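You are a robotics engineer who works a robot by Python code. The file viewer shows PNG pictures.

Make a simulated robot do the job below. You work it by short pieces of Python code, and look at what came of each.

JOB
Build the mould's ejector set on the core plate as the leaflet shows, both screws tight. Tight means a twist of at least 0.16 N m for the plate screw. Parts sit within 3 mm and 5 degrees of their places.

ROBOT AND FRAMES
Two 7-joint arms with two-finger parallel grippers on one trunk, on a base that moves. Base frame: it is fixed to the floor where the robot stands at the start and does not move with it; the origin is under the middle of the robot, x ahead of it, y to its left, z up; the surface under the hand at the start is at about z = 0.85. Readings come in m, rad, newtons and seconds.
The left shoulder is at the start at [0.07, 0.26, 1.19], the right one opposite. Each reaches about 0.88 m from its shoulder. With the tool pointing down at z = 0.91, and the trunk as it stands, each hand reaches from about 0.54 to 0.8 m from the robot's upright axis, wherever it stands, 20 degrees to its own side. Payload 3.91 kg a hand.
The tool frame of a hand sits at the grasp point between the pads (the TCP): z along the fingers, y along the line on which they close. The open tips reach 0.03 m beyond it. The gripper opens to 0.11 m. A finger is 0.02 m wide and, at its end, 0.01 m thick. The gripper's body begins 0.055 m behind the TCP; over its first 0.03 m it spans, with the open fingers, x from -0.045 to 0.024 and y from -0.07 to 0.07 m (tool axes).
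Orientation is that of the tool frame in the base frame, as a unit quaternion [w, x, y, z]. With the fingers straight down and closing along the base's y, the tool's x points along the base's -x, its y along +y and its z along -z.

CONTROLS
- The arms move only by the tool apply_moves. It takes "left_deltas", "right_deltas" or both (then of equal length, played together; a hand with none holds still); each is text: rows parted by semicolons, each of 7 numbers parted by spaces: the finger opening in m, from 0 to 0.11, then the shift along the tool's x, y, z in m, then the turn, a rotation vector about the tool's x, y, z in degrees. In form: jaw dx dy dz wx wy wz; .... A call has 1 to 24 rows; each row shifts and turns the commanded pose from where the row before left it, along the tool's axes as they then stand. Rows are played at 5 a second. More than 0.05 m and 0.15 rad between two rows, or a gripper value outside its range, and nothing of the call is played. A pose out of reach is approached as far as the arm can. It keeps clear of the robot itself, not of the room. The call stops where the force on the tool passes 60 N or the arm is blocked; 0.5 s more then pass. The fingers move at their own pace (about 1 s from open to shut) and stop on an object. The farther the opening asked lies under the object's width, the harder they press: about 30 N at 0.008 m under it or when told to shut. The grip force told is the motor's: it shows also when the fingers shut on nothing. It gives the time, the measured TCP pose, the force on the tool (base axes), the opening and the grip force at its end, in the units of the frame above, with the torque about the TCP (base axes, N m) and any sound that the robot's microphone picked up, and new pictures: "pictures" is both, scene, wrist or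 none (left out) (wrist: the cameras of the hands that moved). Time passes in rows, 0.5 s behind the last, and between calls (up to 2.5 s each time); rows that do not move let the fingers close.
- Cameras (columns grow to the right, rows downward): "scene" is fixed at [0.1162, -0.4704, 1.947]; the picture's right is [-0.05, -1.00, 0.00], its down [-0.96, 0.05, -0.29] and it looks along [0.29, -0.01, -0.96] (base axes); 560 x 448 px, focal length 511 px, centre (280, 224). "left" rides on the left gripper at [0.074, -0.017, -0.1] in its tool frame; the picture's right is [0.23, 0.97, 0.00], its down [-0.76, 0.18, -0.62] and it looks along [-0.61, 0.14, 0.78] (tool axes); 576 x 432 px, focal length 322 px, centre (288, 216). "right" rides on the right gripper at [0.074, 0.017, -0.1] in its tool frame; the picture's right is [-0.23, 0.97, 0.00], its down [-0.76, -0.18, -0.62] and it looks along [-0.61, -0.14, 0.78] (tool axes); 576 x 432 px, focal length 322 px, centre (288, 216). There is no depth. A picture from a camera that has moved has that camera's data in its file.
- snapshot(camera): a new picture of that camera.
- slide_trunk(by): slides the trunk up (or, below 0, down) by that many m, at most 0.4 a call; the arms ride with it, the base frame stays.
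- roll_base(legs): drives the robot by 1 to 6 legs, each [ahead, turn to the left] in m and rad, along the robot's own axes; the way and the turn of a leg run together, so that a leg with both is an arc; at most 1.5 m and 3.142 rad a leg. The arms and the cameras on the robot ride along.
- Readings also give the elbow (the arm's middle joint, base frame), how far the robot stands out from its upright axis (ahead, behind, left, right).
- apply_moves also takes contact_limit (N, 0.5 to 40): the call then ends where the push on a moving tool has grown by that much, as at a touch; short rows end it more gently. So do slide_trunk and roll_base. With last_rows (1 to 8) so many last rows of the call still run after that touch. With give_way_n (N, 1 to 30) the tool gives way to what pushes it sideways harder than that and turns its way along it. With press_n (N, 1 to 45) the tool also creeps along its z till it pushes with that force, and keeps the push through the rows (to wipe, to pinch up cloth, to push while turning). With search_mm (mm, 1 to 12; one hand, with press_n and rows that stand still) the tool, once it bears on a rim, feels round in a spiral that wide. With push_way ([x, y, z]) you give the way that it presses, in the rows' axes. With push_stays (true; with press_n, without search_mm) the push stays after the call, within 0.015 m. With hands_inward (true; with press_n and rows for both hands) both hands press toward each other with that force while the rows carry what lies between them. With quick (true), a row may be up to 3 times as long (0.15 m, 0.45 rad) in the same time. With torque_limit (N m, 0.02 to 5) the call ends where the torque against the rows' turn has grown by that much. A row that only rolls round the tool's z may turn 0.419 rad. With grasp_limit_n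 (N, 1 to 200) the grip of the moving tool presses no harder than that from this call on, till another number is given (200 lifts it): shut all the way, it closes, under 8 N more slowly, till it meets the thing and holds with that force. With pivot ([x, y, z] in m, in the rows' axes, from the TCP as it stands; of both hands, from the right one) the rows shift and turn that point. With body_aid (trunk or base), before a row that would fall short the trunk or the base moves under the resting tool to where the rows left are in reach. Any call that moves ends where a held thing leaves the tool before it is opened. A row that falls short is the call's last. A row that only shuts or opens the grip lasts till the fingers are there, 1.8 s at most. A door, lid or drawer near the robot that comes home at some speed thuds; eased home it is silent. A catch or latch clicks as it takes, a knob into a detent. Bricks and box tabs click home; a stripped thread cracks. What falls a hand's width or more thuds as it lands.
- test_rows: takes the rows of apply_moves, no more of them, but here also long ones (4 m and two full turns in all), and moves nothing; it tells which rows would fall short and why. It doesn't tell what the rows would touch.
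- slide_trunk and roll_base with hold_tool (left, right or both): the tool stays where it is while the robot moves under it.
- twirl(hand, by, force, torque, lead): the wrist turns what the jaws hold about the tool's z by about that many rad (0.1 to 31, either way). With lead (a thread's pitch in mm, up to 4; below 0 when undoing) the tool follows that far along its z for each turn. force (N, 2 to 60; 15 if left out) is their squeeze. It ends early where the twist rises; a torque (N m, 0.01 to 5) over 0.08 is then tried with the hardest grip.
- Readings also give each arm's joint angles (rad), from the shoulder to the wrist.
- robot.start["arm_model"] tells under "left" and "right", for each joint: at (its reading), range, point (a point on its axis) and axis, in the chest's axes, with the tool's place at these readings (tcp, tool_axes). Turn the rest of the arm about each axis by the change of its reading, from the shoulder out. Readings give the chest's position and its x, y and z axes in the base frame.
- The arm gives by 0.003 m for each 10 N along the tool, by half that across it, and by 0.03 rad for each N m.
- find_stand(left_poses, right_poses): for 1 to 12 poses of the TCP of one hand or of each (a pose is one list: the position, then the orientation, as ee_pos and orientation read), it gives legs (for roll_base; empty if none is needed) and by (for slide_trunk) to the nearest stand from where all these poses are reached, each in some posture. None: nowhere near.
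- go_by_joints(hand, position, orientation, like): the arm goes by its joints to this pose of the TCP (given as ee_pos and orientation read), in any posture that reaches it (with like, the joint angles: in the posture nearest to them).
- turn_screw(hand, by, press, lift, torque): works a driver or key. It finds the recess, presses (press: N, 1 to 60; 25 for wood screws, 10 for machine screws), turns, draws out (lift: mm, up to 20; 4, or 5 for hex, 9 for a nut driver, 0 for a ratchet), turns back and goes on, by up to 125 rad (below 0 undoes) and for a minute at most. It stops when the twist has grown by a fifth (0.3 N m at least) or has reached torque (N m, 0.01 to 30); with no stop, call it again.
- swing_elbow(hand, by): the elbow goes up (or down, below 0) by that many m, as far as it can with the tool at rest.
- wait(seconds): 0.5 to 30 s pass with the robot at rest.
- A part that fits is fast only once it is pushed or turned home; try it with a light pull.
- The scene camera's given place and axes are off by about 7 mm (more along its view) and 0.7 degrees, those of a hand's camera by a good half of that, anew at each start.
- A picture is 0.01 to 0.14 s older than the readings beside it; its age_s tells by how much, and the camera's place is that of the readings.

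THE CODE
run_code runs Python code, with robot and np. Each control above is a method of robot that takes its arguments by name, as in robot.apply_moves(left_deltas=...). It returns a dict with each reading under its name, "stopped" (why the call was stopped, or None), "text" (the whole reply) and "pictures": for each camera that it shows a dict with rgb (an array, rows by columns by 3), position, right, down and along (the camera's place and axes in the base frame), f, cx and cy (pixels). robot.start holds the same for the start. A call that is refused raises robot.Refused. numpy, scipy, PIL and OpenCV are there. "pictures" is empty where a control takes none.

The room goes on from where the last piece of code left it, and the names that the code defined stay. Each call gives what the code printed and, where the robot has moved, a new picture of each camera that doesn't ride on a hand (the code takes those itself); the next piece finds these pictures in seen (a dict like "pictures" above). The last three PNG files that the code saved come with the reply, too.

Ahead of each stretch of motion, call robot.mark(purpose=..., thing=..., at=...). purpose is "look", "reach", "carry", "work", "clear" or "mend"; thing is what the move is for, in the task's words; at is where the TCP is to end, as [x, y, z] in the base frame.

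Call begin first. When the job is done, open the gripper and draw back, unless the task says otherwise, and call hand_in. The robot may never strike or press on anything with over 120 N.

Request:
begin()

```text
The code runs in /workdir/runs/start0.
time: 0.0
left_ee_pos: [0.4517, -0.073, 1.1773]
left_orientation: [0.0, -0.001, 1.0, 0.001]
left_force: [0.1, -1.3, 0.7]
left_moment: [-0.02, -0.02, 0.0]
left_opening: 0.1101
left_finger_force: 0.0
left_joint angles: [2.501, -0.223, -2.066, 1.478, -0.878, 0.96, -2.892]
left_elbow: [0.2977, 0.1469, 1.4716]
right_ee_pos: [0.3215, -0.4535, 1.1761]
right_orientation: [0.0, 0.0, 1.0, 0.0]
right_force: [-0.3, -0.1, -0.2]
right_moment: [-0.02, 0.02, 0.01]
right_opening: 0.11
right_finger_force: 0.0
right_joint angles: [0.066, 2.297, 0.255, 2.218, -1.297, 0.749, 2.4]
right_elbow: [0.082, -0.5382, 1.4509]
trunk travel left (down, up): [-0.7, 0.24]
robot x, y, heading: [0.0012, 0.0007, -0.002]
stands out: [0.501, 0.284, 0.328, 0.622]
chest position: [-0.0, 0.0004, 1.1898]
chest axes: [[1.0, 0.0, -0.0001], [0.0, 1.0, 0.0003], [0.0001, -0.0003, 1.0]]
at 0 s; pictures: scene
```

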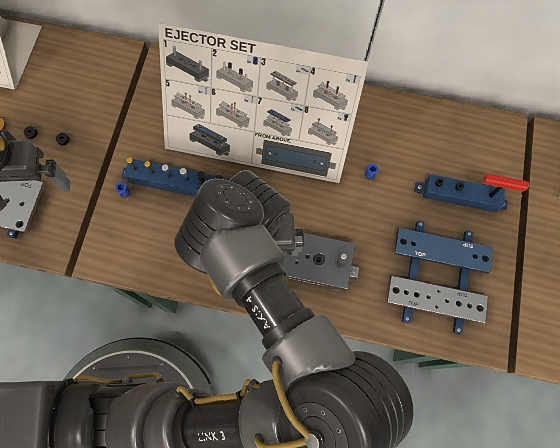

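```python
from PIL import Image
import json
print(robot.start.keys())
print(robot.start['arm_model'])
P={}
for c in ['scene','left','right']:
    r=robot.snapshot(camera=c)
    p=r['pictures'][c]; P[c]=p
    print(c,{k:(v if k!='rgb' else v.shape) for k,v in p.items()})
Image.fromarray(P['scene']['rgb']).resize((1680,1344),Image.LANCZOS).save('s.png')
Image.fromarray(P['left']['rgb']).resize((1152,864),Image.LANCZOS).save('l.png')
Image.fromarray(P['right']['rgb']).resize((1152,864),Image.LANCZOS).save('r.png')
```

```text
dict_keys(['stopped', 'text', 'time', 'left_ee_pos', 'left_orientation', 'left_force', 'left_moment', 'left_opening', 'left_finger_force', 'left_joint angles', 'left_elbow', 'right_ee_pos', 'right_orientation', 'right_force', 'right_moment', 'right_opening', 'right_finger_force', 'right_joint angles', 'right_elbow', 'trunk travel left (down, up)', 'robot x, y, heading', 'stands out', 'chest position', 'chest axes', 'pictures', 'arm_model'])
{'left': {'at': [2.50106, -0.22375, -2.06664, 1.47829, -0.8779, 0.96045, -2.89236], 'range': [[-1.15192, 2.96706], [-0.40143, 2.56563], [-2.56563, 2.56563], [0.03491, 2.51327], [-1.46608, 1.46608], [-2.00713, 2.00713], [-3.00197, 3.00197]], 'point': [[0.0699, 0.1881, 0.0], [0.0699, 0.2605, 0.0], [0.136, 0.2353, 0.0888], [0.2986, 0.15, 0.2822], [0.3895, -0.0574, 0.2226], [0.4511, -0.073, 0.1781], [0.4511, -0.073, 0.1231]], 'axis': [[0.0, -1.0, 0.0003], [-0.8018, 0.0002, 0.5976], [-0.5827, 0.2217, -0.7819], [0.7683, 0.4639, -0.4411], [-0.5557, 0.1415, -0.8193], [0.2463, 0.9692, 0.0003], [0.0003, -0.0004, 1.0]], 'slides': [False, False, False, False, False, False, False], 'tcp': [0.451, -0.0729, -0.0119], 'tool_axes': [[-1.0, -0.0003, 0.0003], [-0.0003, 1.0, 0.0004], [-0.0003, 0.0004, -1.0]]}, 'right': {'at': [0.0665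, 2.29755, 0.25534, 2.21814, -1.29608, 0.74927, 2.39965], 'range': [[-1.15192, 2.96706], [-0.40143, 2.56563], [-2.56563, 2.56563], [0.03491, 2.51327], [-1.46608, 1.46608], [-2.00713, 2.00713], [-3.00197, 3.00197]], 'point': [[0.0699, -0.1875, 0.0001], [0.0699, -0.2598, 0.0001], [0.0648, -0.3447, 0.0754], [0.0827, -0.5374, 0.2589], [0.282, -0.4171, 0.234], [0.3209, -0.4528, 0.1773], [0.321, -0.4528, 0.1223]], 'axis': [[0.0, -1.0, 0.0003], [-0.9978, 0.0, -0.0665], [-0.0442, -0.7471, 0.6632], [-0.3001, 0.6431, 0.7045], [0.5394, -0.4948, 0.6814], [0.6759, 0.737, 0.0001], [0.0003, -0.0002, -1.0]], 'slides': [False, False, False, False, False, False, False], 'tcp': [0.321, -0.4528, -0.0127], 'tool_axes': [[-1.0, 0.0003, -0.0003], [0.0003, 1.0, -0.0002], [0.0003, -0.0002, -1.0]]}}
scene {'position': array([ 0.1162, -0.4704,  1.947 ]), 'right': array([-0.0471, -0.9989,  0.    ]), 'down': array([-0.9563,  0.0451, -0.2888]), 'along': array([ 0.2885, -0.0136, -0.9574]), 'f': 511.1, 'cx': 280.0, 'cy': 224.0, 'age_s': 0.088, 'rgb': (448, 560, 3)}
left {'position': array([ 0.3778, -0.0913,  1.2761]), 'right': array([-2.256e-01,  9.742e-01,  9.000e-04]), 'down': array([0.7626, 0.176 , 0.6225]), 'along': array([ 0.6063,  0.1412, -0.7826]), 'f': 322.2, 'cx': 288.0, 'cy': 216.0, 'age_s': 0.03, 'rgb': (432, 576, 3)}
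right {'position': array([ 0.2472, -0.4365,  1.2761]), 'right': array([ 0.2272,  0.9739, -0.0015]), 'down': array([ 0.7613, -0.1767,  0.6238]), 'along': array([ 0.6072, -0.1429, -0.7816]), 'f': 322.2, 'cx': 288.0, 'cy': 216.0, 'age_s': 0.034, 'rgb': (432, 576, 3)}
at 0 s; pictures: s.png, l.png, r.png
```

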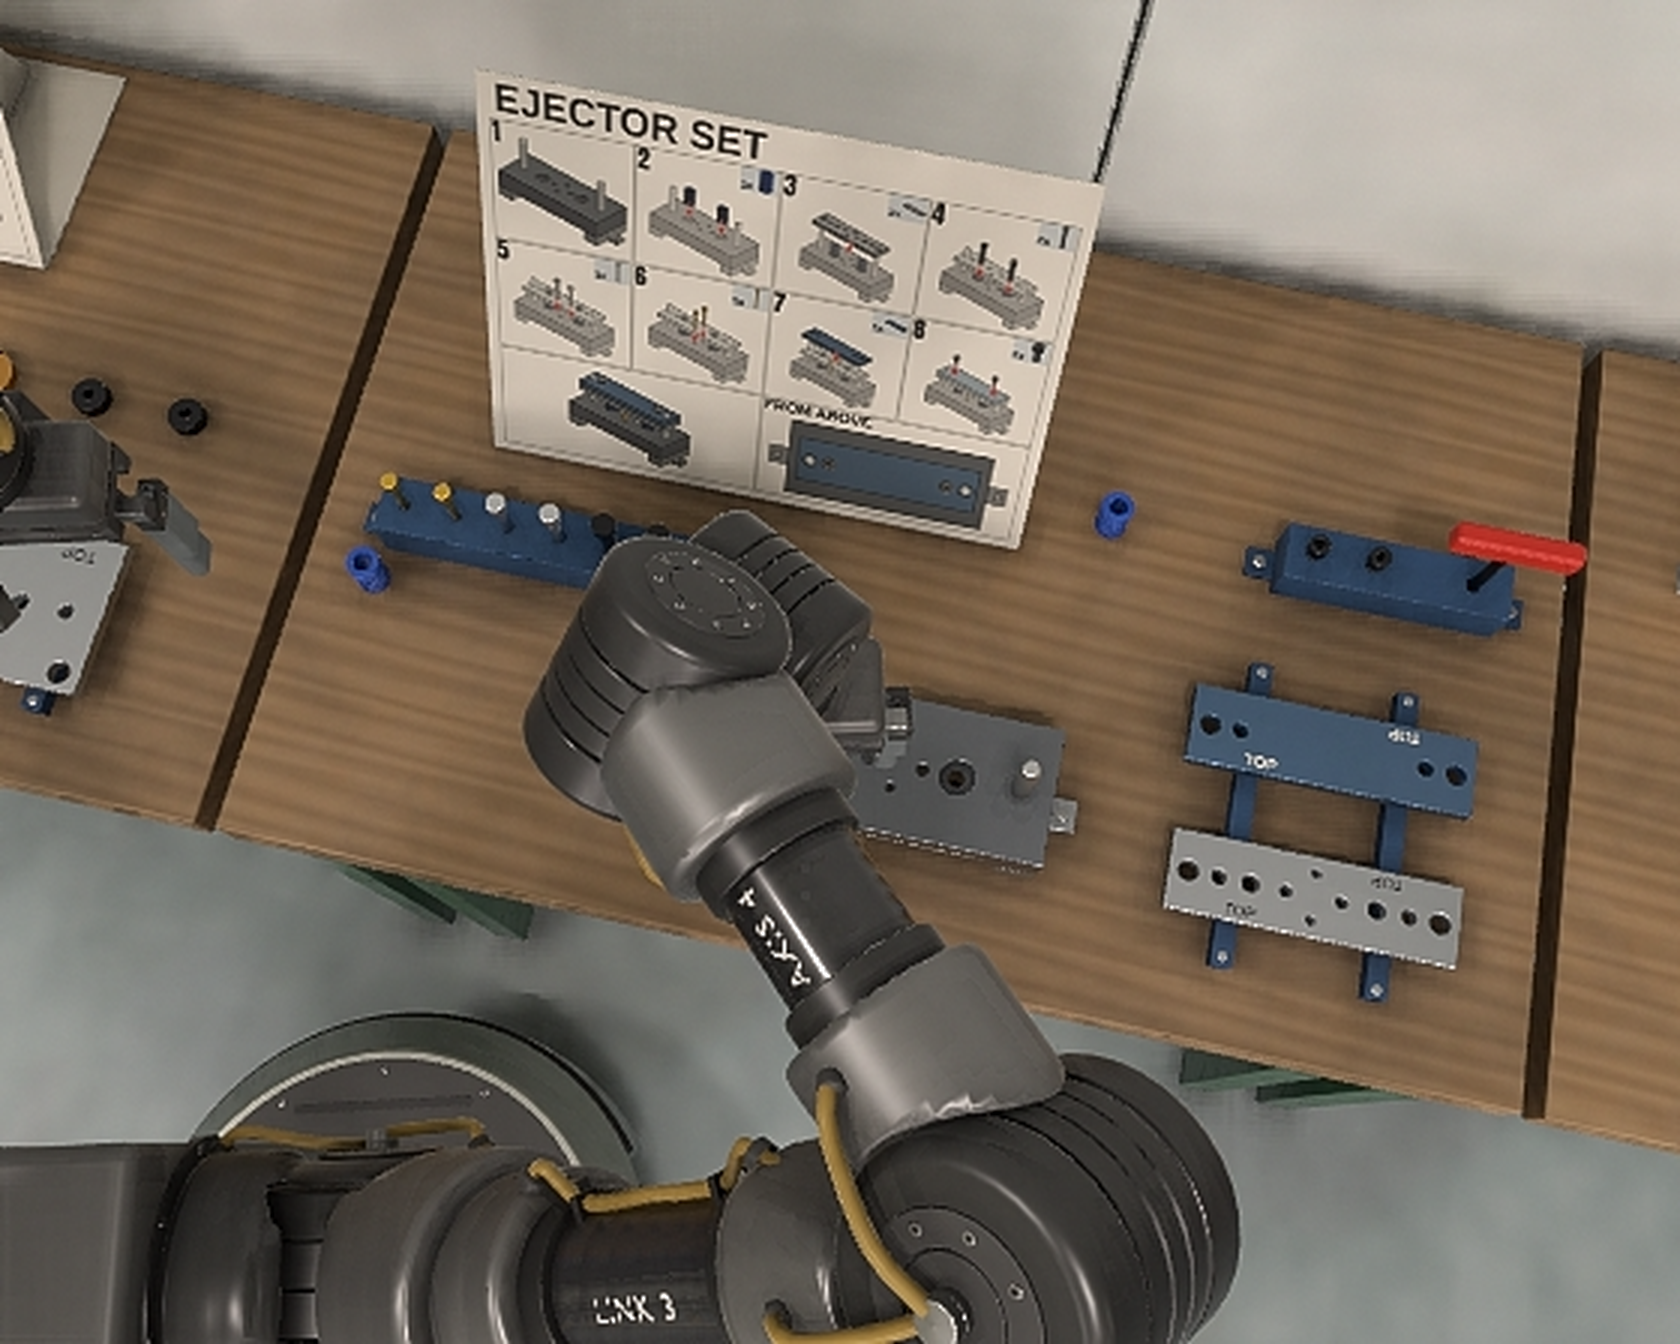

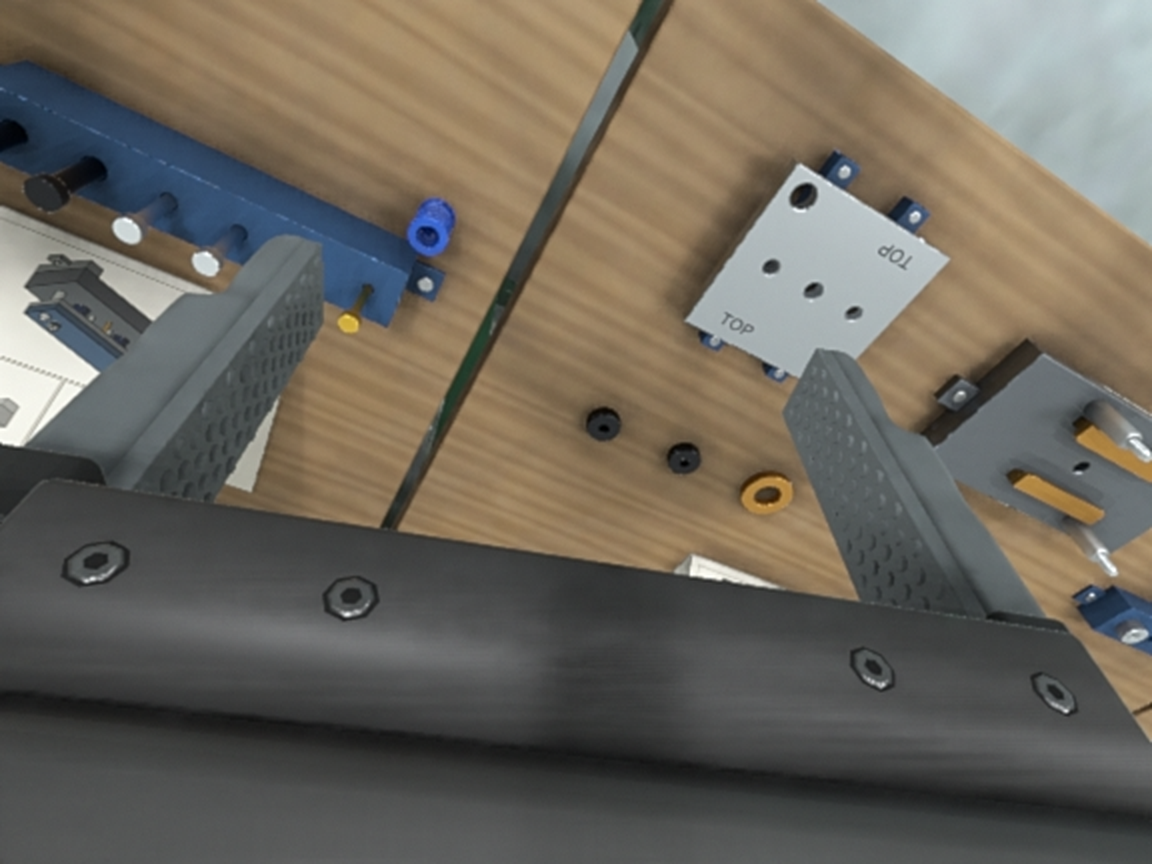

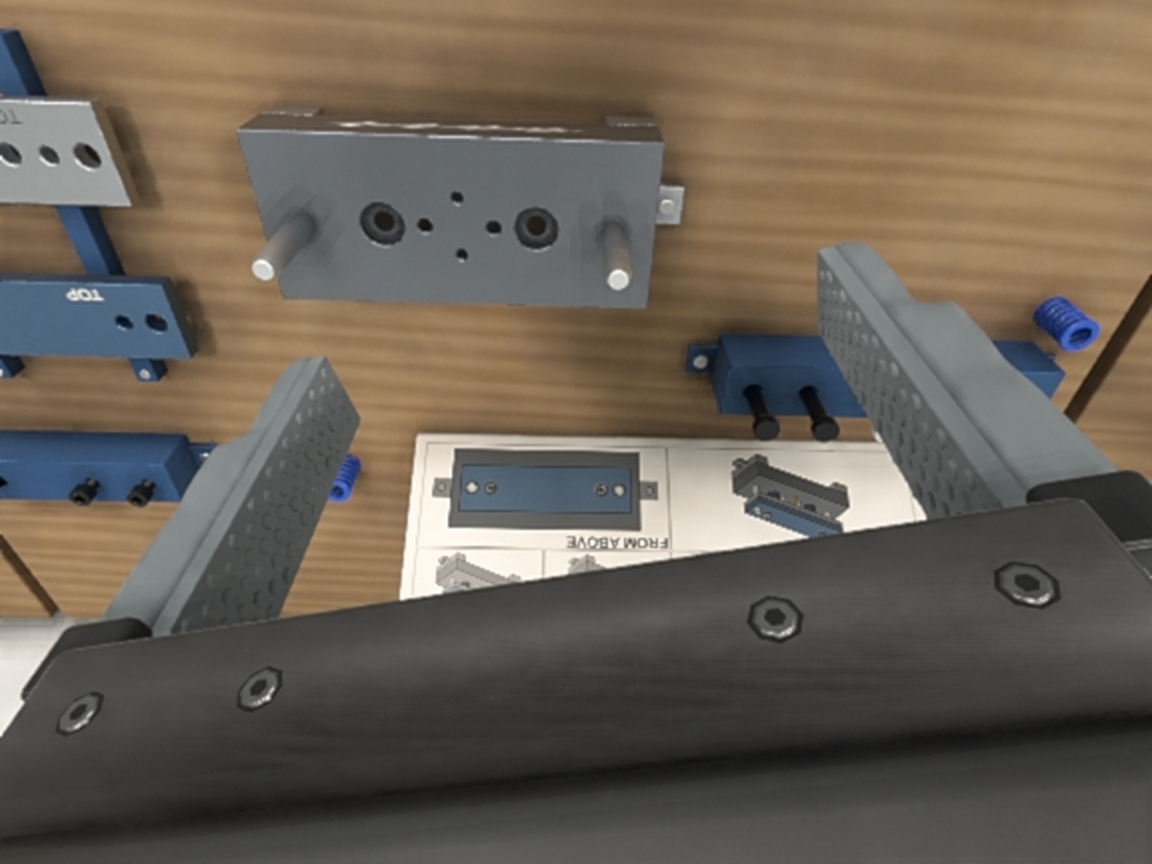

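```python
import cv2
def avg(c,n=8):
    ps=[robot.snapshot(camera=c)['pictures'][c] for _ in range(n)]
    p=dict(ps[-1]); p['rgb']=np.mean([q['rgb'].astype(float) for q in ps],0).round().astype(np.uint8); return p
S0=avg('scene',12); R0=avg('right',8); L0=avg('left',8)
def crop(p,box,s,name):
    im=Image.fromarray(p['rgb'] if isinstance(p,dict) else p).crop(box); im=im.resize((int(im.width*s),int(im.height*s)),Image.BICUBIC); im.save(name)
# rectify leaflet
src=np.float32([[159,23],[367,61],[339.5,182.5],[165,148.5]]); dst=np.float32([[0,0],[1800,0],[1800,1300],[0,1300]])
H=cv2.getPerspectiveTransform(src,dst)
W=cv2.warpPerspective(S0['rgb'],H,(1800,1300),flags=cv2.INTER_CUBIC)
Image.fromarray(W).save('leaf.png')
crop(S0,(370,150,545,345),7,'a.png')
crop(S0,(105,140,245,215),10,'b.png')
```

```text
at 0 s; pictures: leaf.png, a.png, b.png
```

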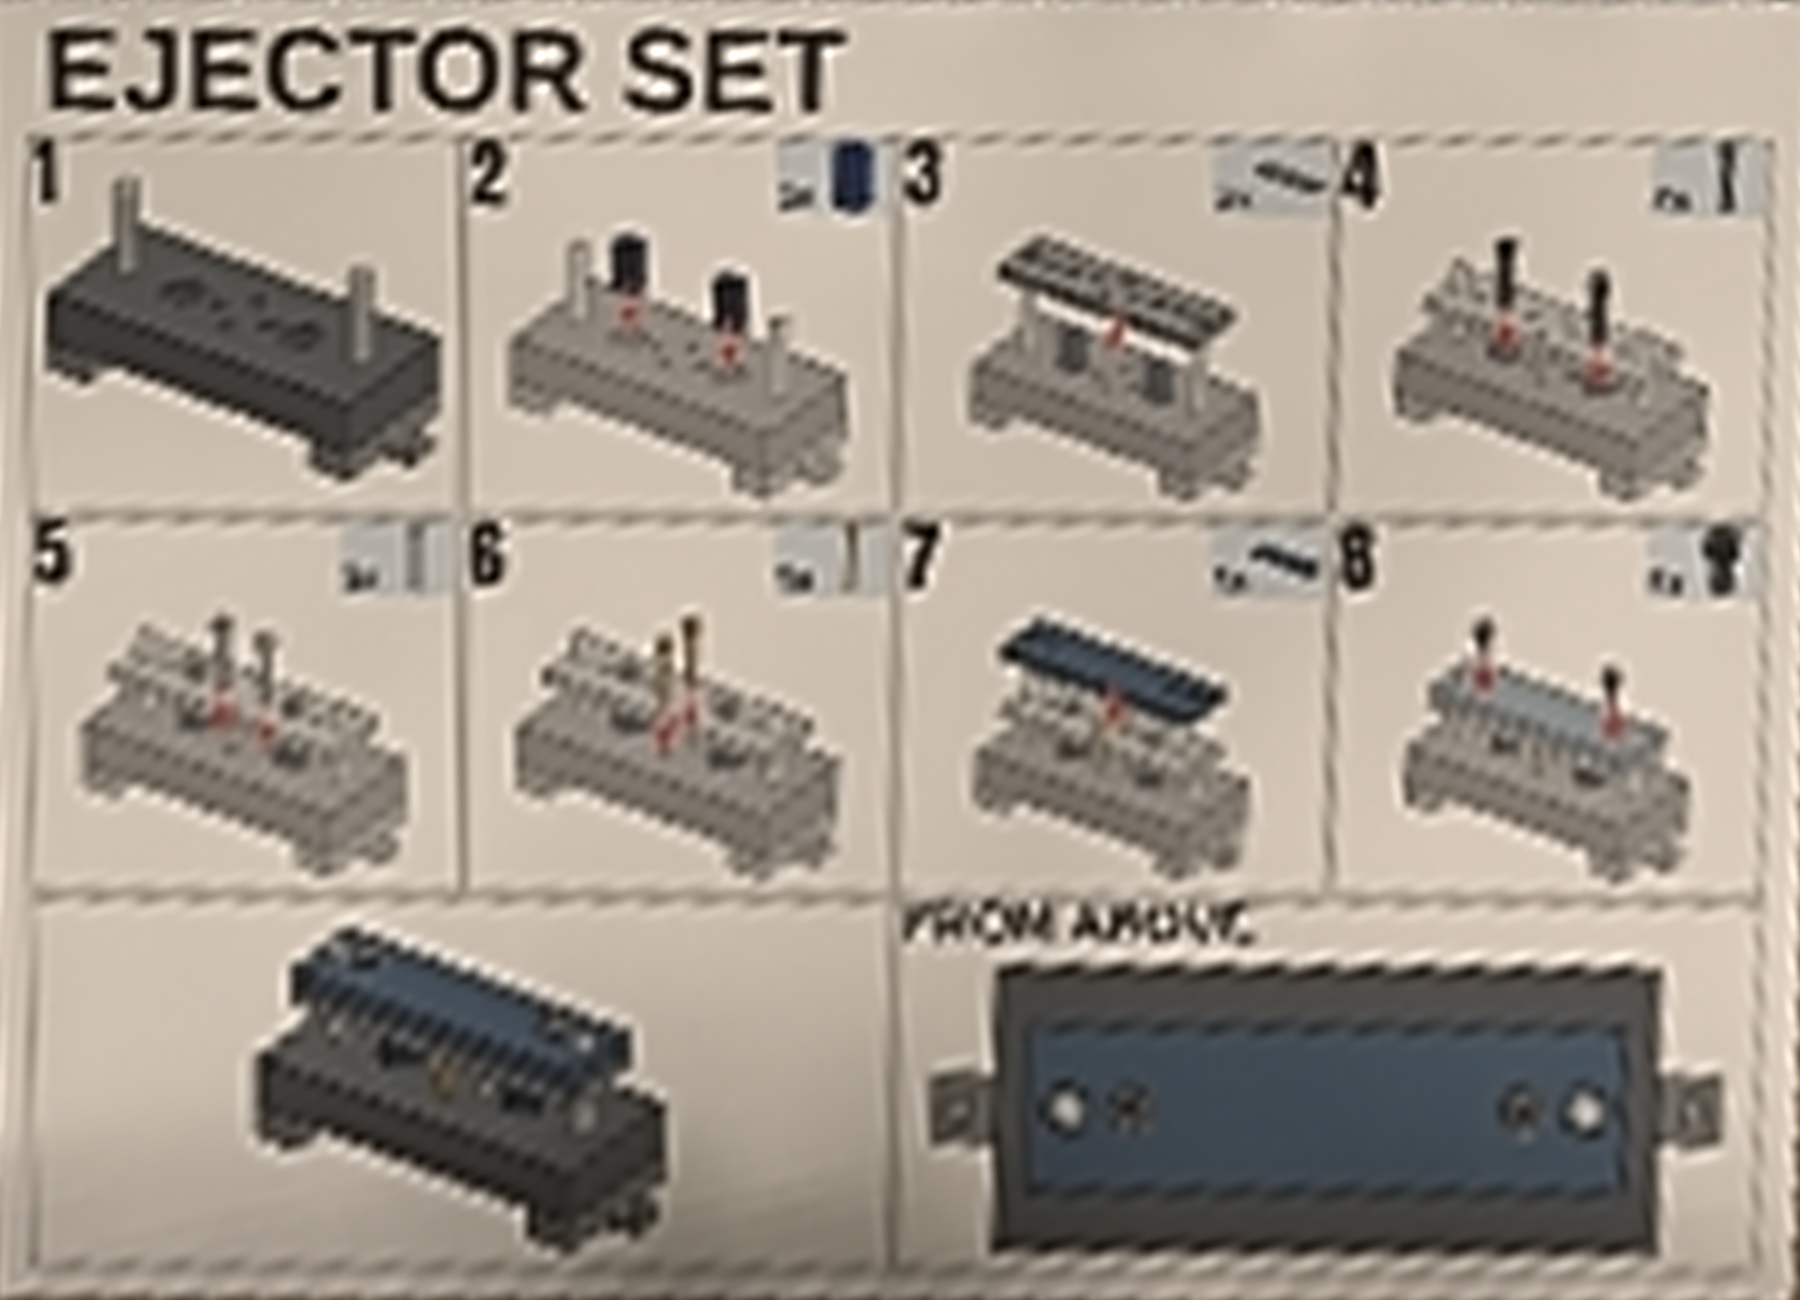

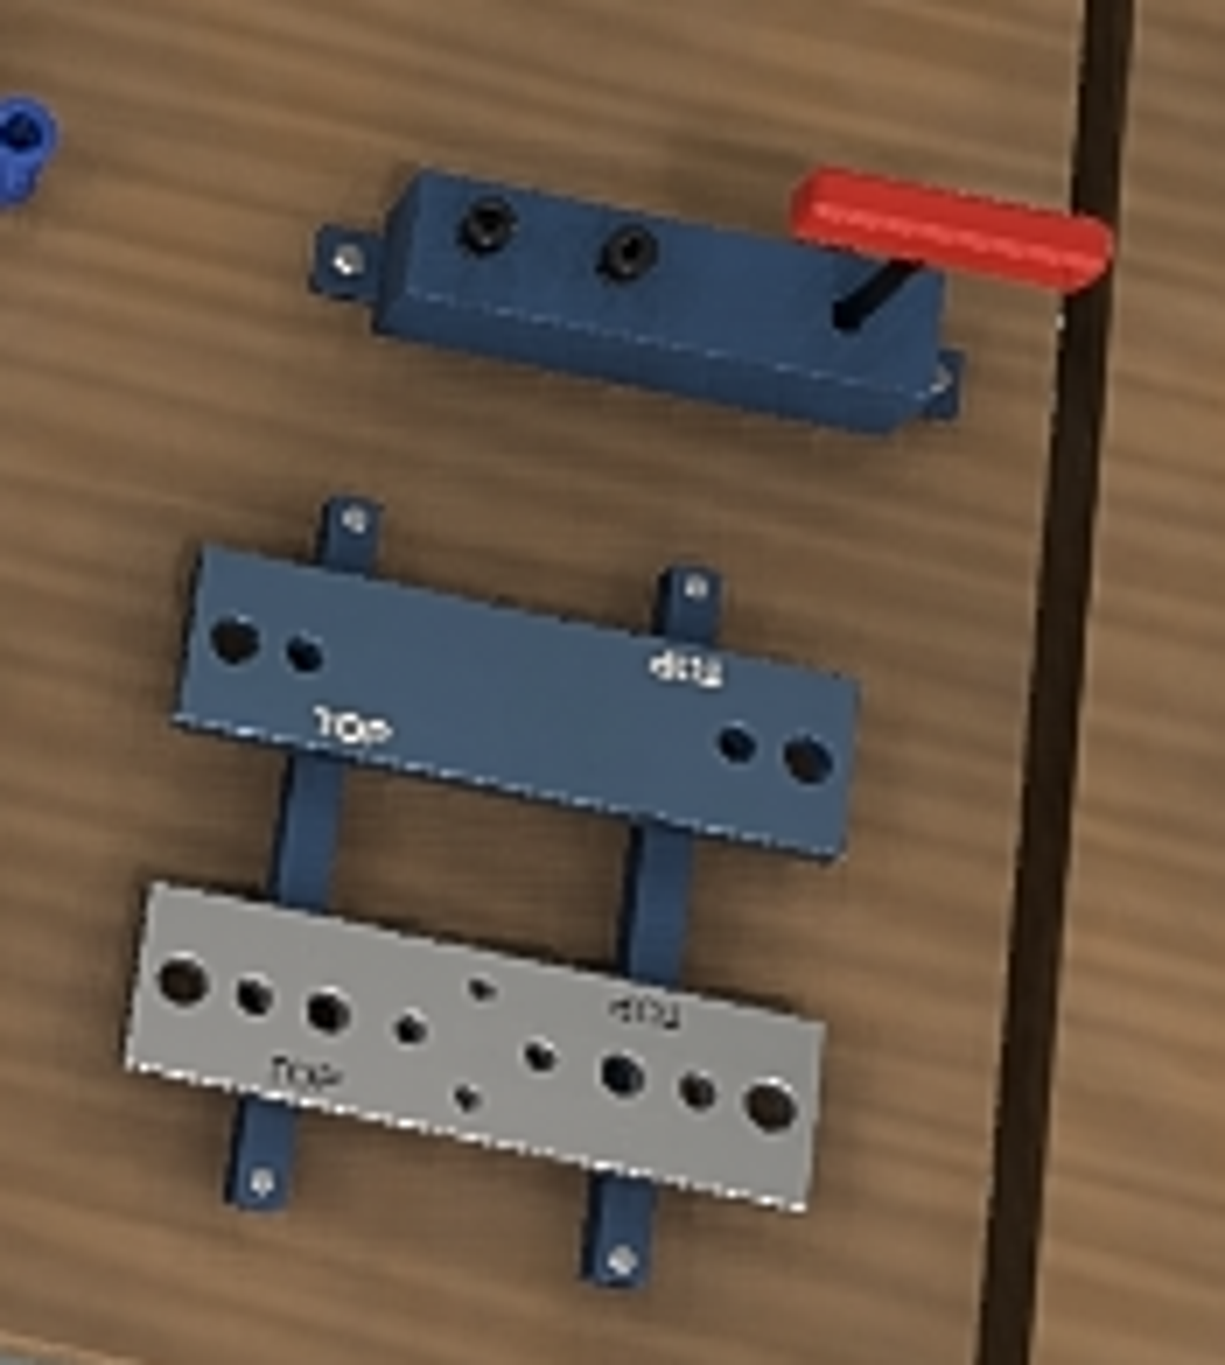

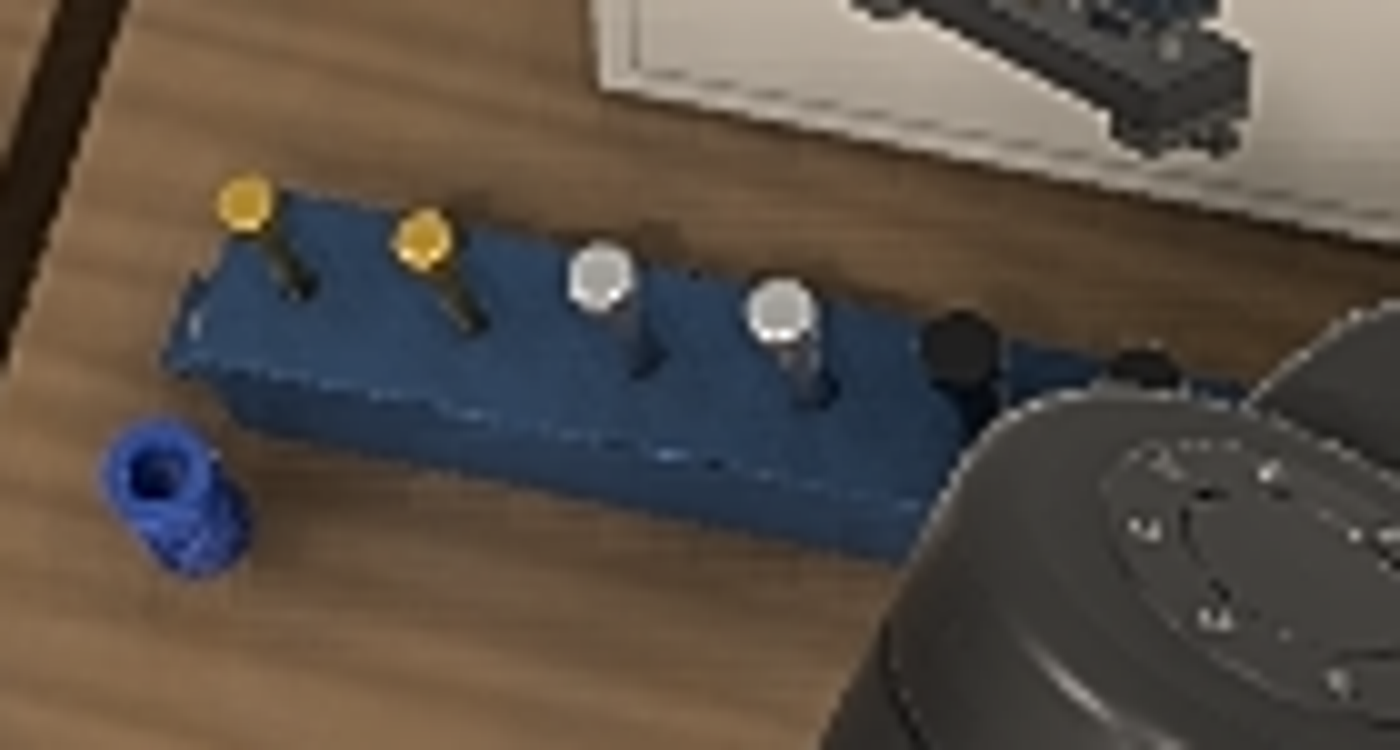

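```python
from scipy.spatial.transform import Rotation as Rot
np.set_printoptions(precision=4,suppress=True,linewidth=160)
def ray(p,u,v):
    d=p['along']+p['right']*(u-p['cx'])/p['f']+p['down']*(v-p['cy'])/p['f']; return np.array(p['position']),d/np.linalg.norm(d)
def onz(p,u,v,z):
    o,d=ray(p,u,v); return o+d*(z-o[2])/d[2]
def proj(p,X):
    q=np.asarray(X)-p['position']; z=q@p['along']; return np.stack([p['cx']+p['f']*(q@p['right'])/z,p['cy']+p['f']*(q@p['down'])/z],-1)
def tri(obs):
    A=np.zeros((3,3));b=np.zeros(3)
    for p,u,v in obs:
        o,d=ray(p,u,v);M=np.eye(3)-np.outer(d,d);A+=M;b+=M@o
    X=np.linalg.solve(A,b); return X,[np.round(proj(p,X)-[u,v],1) for p,u,v in obs]
print('pillarR',tri([(S0,1030/3,769/3),(R0,263/2,268/2)]))
print('pocketR',tri([(S0,957/3,777/3),(R0,381/2,222/2)]))
print('grey hole L',tri([(S0,1188/3,869/3),(R0,87/2,155/2)]))
print('blue hole L',tri([(S0,1210/3,723/3),(R0,156/2,322/2)]))
print('screw1',tri([(S0,1319/3,546/3),(R0,139/2,496/2)]))
print('screw2',tri([(S0,1380/3,558/3),(R0,82/2,495/2)]))
print('springL',tri([(S0,362/3,562/3),(R0,1078/2,334/2),(L0,428/2,236/2)]))
print('springR',tri([(S0,1117/3,506/3),(R0,338/2,492/2)]))
print('gold1',tri([(S0,388/3,481/3),(L0,349/2,323/2)]))
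print('silver1',tri([(S0,495/3,503/3),(L0,206/2,263/2)]))
print('silver2',tri([(S0,549/3,513/3),(L0,127/2,230/2)]))
print('black1',tri([(S0,603/3,525/3),(L0,46/2,192/2),(R0,824/2,430/2)]))
crop(R0,(100,40,360,170),6,'a.png'); crop(R0,(0,0,200,280),5,'b.png'); crop(L0,(0,20,240,180),6,'c.png')
```

```text
pillarR (array([ 0.3318, -0.5996,  1.008 ]), [array([-0.2, -0.9]), array([-1.3, -1.9])])
pocketR (array([ 0.3383, -0.5575,  0.9632]), [array([-0.2, -0.6]), array([-0.7, -1.1])])
grey hole L (array([ 0.2809, -0.7147,  0.9131]), [array([ 0. , -1.8]), array([-1.6, -3.6])])
blue hole L (array([ 0.3793, -0.7401,  0.9158]), [array([-0.2, -0.7]), array([-0.8, -1.1])])
screw1 (array([ 0.4989, -0.8278,  0.9336]), [array([-0.1, -0.1]), array([-0.2, -0.1])])
screw2 (array([ 0.4889, -0.87  ,  0.9322]), [array([-0.2, -0.3]), array([-0.5, -0.4])])
springL (array([ 0.5444, -0.1435,  0.8846]), [array([ 3.4, -2.9]), array([ 5.2, -1.5]), array([ 2.5, -3.3])])
springR (array([ 0.5406, -0.6915,  0.9202]), [array([0.3, 0.3]), array([0.5, 0.3])])
gold1 (array([ 0.5715, -0.1742,  0.9603]), [array([-0.6, -1.7]), array([-0.4, -3.4])])
silver1 (array([ 0.5543, -0.2484,  0.9555]), [array([-0.5, -2.1]), array([-0.4, -4.4])])
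silver2 (array([ 0.5457, -0.2861,  0.9537]), [array([-0.4, -2.1]), array([-0.4, -4.5])])
black1 (array([ 0.5413, -0.3298,  0.9411]), [array([ 3.3, -2.7]), array([-0. , -3.8]), array([ 5.8, -2. ])])
at 0 s; pictures: a.png, b.png, c.png
```

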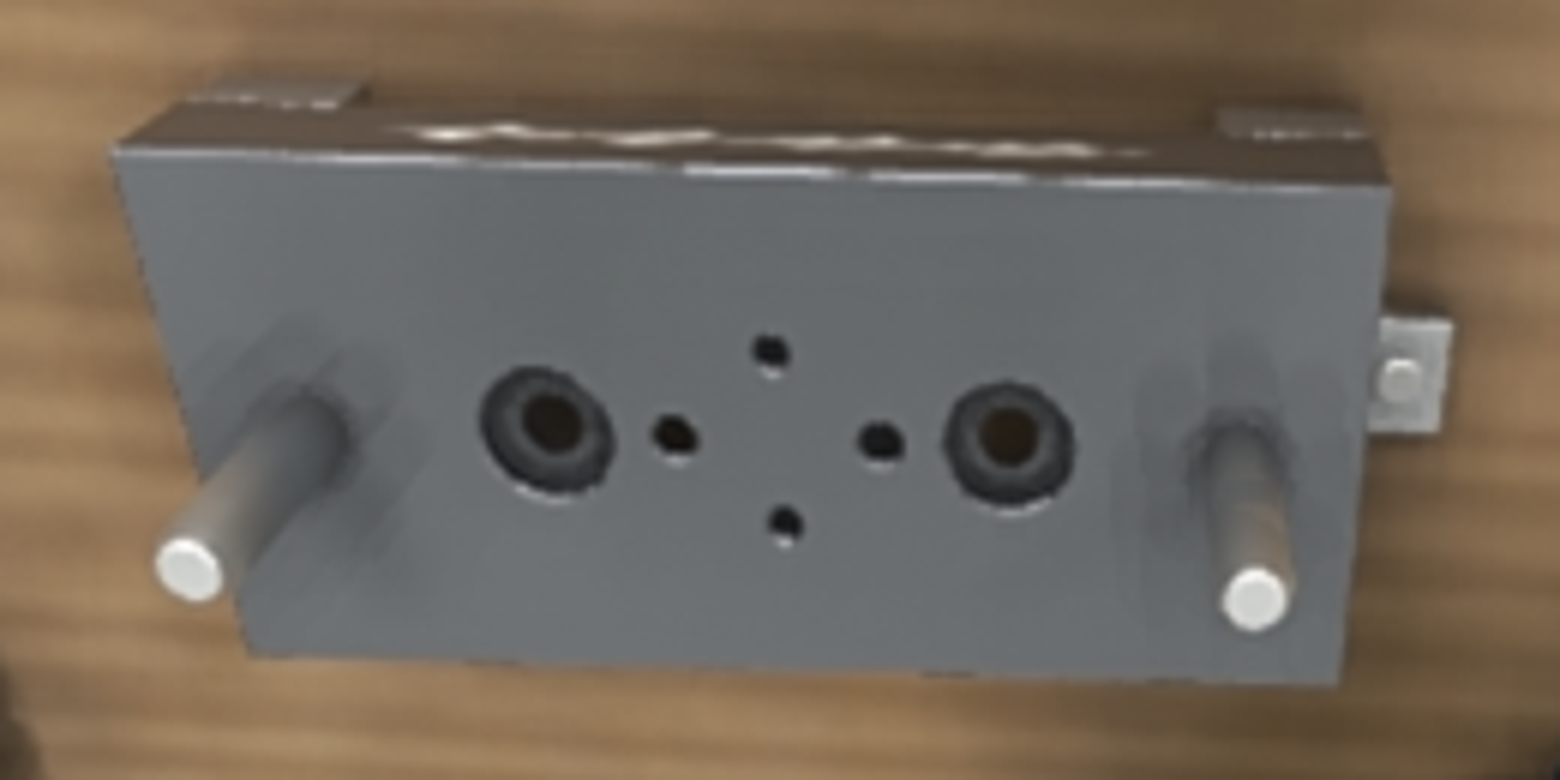

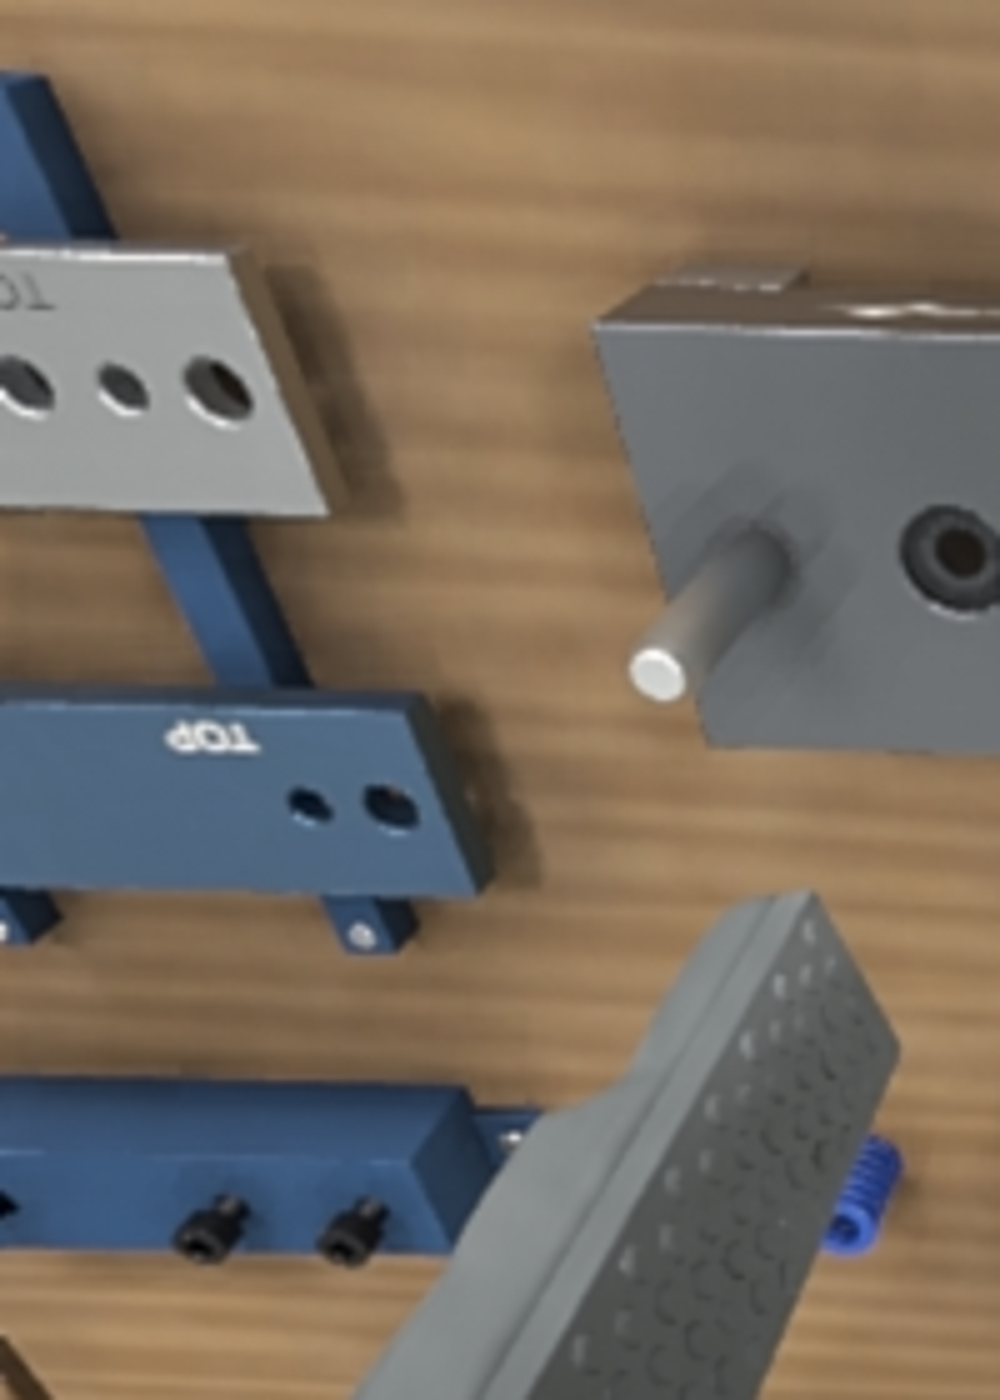

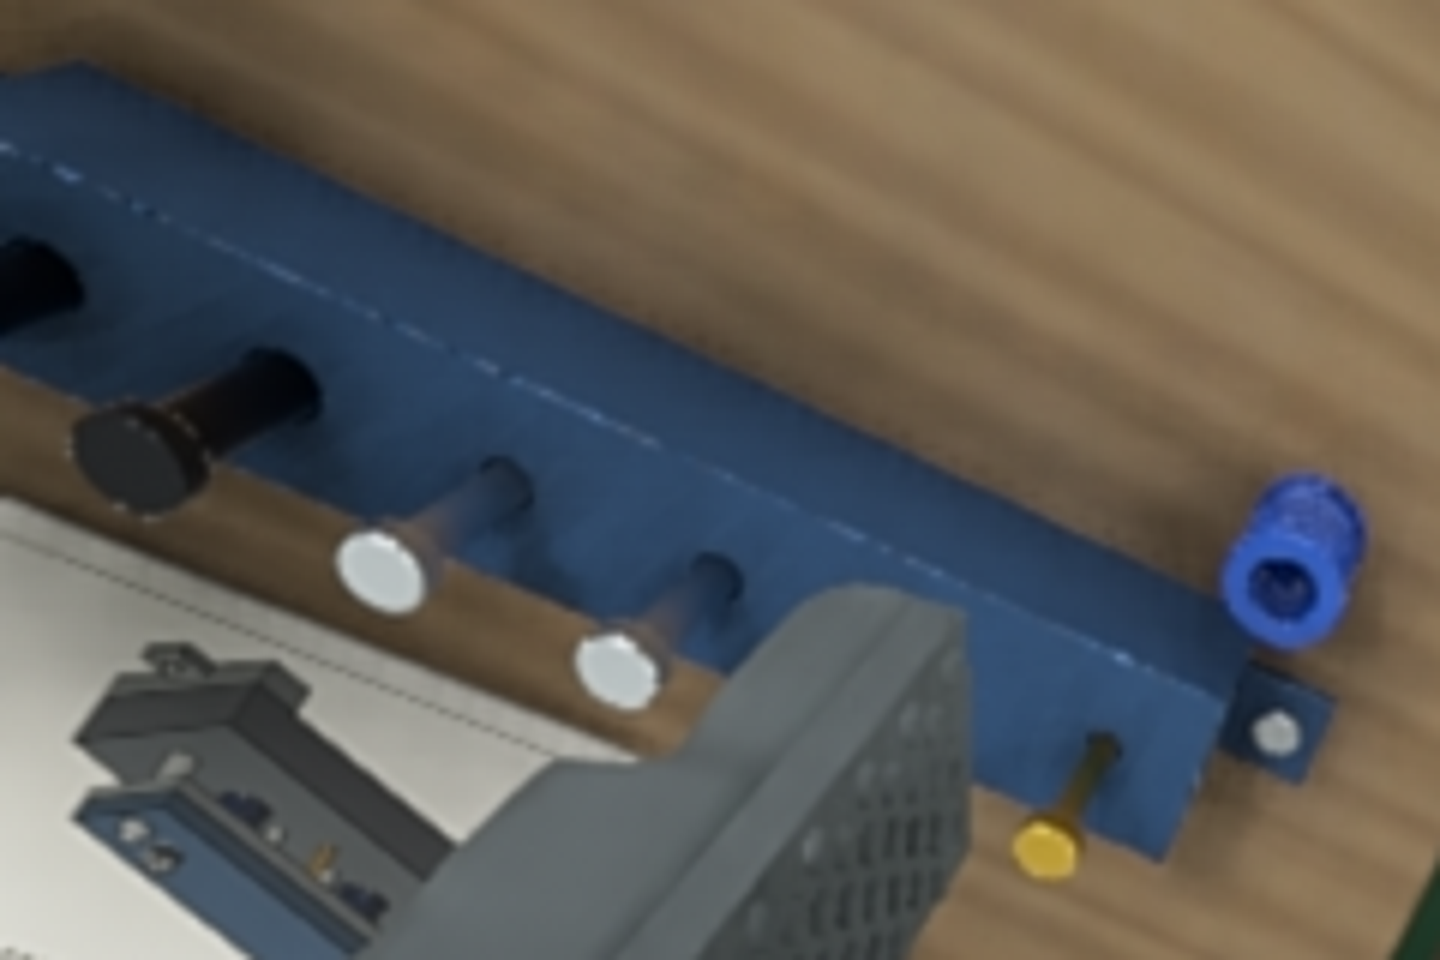

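```python
r=robot.snapshot(camera='right'); print(r.keys()); print(r['text'])
print({k:v for k,v in robot.start.items() if k not in('pictures','arm_model','text')})
from PIL import ImageDraw
def gcrop(p,box,s,name=None,step=10,marks=None):
    im=Image.fromarray(p['rgb']).crop(box); im=im.resize((int(im.width*s),int(im.height*s)),Image.BICUBIC); d=ImageDraw.Draw(im)
    for u in range(-(-box[0]//step)*step,box[2],step): d.line([((u-box[0])*s,0),((u-box[0])*s,8)],fill='yellow'); d.text(((u-box[0])*s+2,8),str(u),fill='yellow')
    for v in range(-(-box[1]//step)*step,box[3],step): d.line([(0,(v-box[1])*s),(8,(v-box[1])*s)],fill='yellow'); d.text((10,(v-box[1])*s-5),str(v),fill='yellow')
    if marks is not None:
        for u,v in marks:
            x,y=(u-box[0])*s,(v-box[1])*s; d.line([(x-4,y),(x+4,y)],fill='red'); d.line([(x,y-4),(x,y+4)],fill='red')
    if name: im.save(name)
    return im
gcrop(S0,(275,220,375,300),12,'a.png'); gcrop(S0,(0,100,80,250),8,'b.png'); gcrop(R0,(330,130,576,240),6,'c.png')
for uv in [(215,830),(1530,1118),(440,128),(1590,348),(497,445),(1019,548)]: print(uv,onz(S0,uv[0]/3,uv[1]/3,0.85))
for uv in [(430,900),(1280,1080),(420,1012),(632,1150),(200,1135)]: print(uv,onz(S0,uv[0]/3,uv[1]/3,0.1),onz(S0,uv[0]/3,uv[1]/3,0.3))
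```

```text
dict_keys(['stopped', 'text', 'taken', 'pictures'])
taken
{'stopped': None, 'time': 0.0, 'left_ee_pos': [0.4517, -0.073, 1.1773], 'left_orientation': [0.0, -0.001, 1.0, 0.001], 'left_force': [0.1, -1.3, 0.7], 'left_moment': [-0.02, -0.02, 0.0], 'left_opening': 0.1101, 'left_finger_force': 0.0, 'left_joint angles': [2.501, -0.223, -2.066, 1.478, -0.878, 0.96, -2.892], 'left_elbow': [0.2977, 0.1469, 1.4716], 'right_ee_pos': [0.3215, -0.4535, 1.1761], 'right_orientation': [0.0, 0.0, 1.0, 0.0], 'right_force': [-0.3, -0.1, -0.2], 'right_moment': [-0.02, 0.02, 0.01], 'right_opening': 0.11, 'right_finger_force': 0.0, 'right_joint angles': [0.066, 2.297, 0.255, 2.218, -1.297, 0.749, 2.4], 'right_elbow': [0.082, -0.5382, 1.4509], 'trunk travel left (down, up)': [-0.7, 0.24], 'robot x, y, heading': [0.0012, 0.0007, -0.002], 'stands out': [0.501, 0.284, 0.328, 0.622], 'chest position': [-0.0, 0.0004, 1.1898], 'chest axes': [[1.0, 0.0, -0.0001], [0.0, 1.0, 0.0003], [0.0001, -0.0003, 1.0]]}
(215, 830) [ 0.3486 -0.0279  0.85  ]
(1530, 1118) [ 0.1048 -0.9444  0.85  ]
(440, 128) [ 0.9375 -0.174   0.85  ]
(1590, 348) [ 0.6884 -1.0967  0.85  ]
(497, 445) [ 0.6447 -0.2267  0.85  ]
(1019, 548) [ 0.5394 -0.6276  0.85  ]
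(430, 900) [0.4096 0.01   0.1   ] [ 0.3778 -0.042   0.3   ]
(1280, 1080) [ 0.1528 -0.9852  0.1   ] [ 0.1489 -0.9294  0.3   ]
(420, 1012) [0.2778 0.0179 0.1   ] [ 0.2603 -0.035   0.3   ]
(632, 1150) [ 0.1105 -0.2306  0.1   ] [ 0.1111 -0.2566  0.3   ]
(200, 1135) [0.1505 0.2668 0.1   ] [0.1468 0.187  0.3   ]
at 0 s; pictures: a.png, b.png, c.png
```

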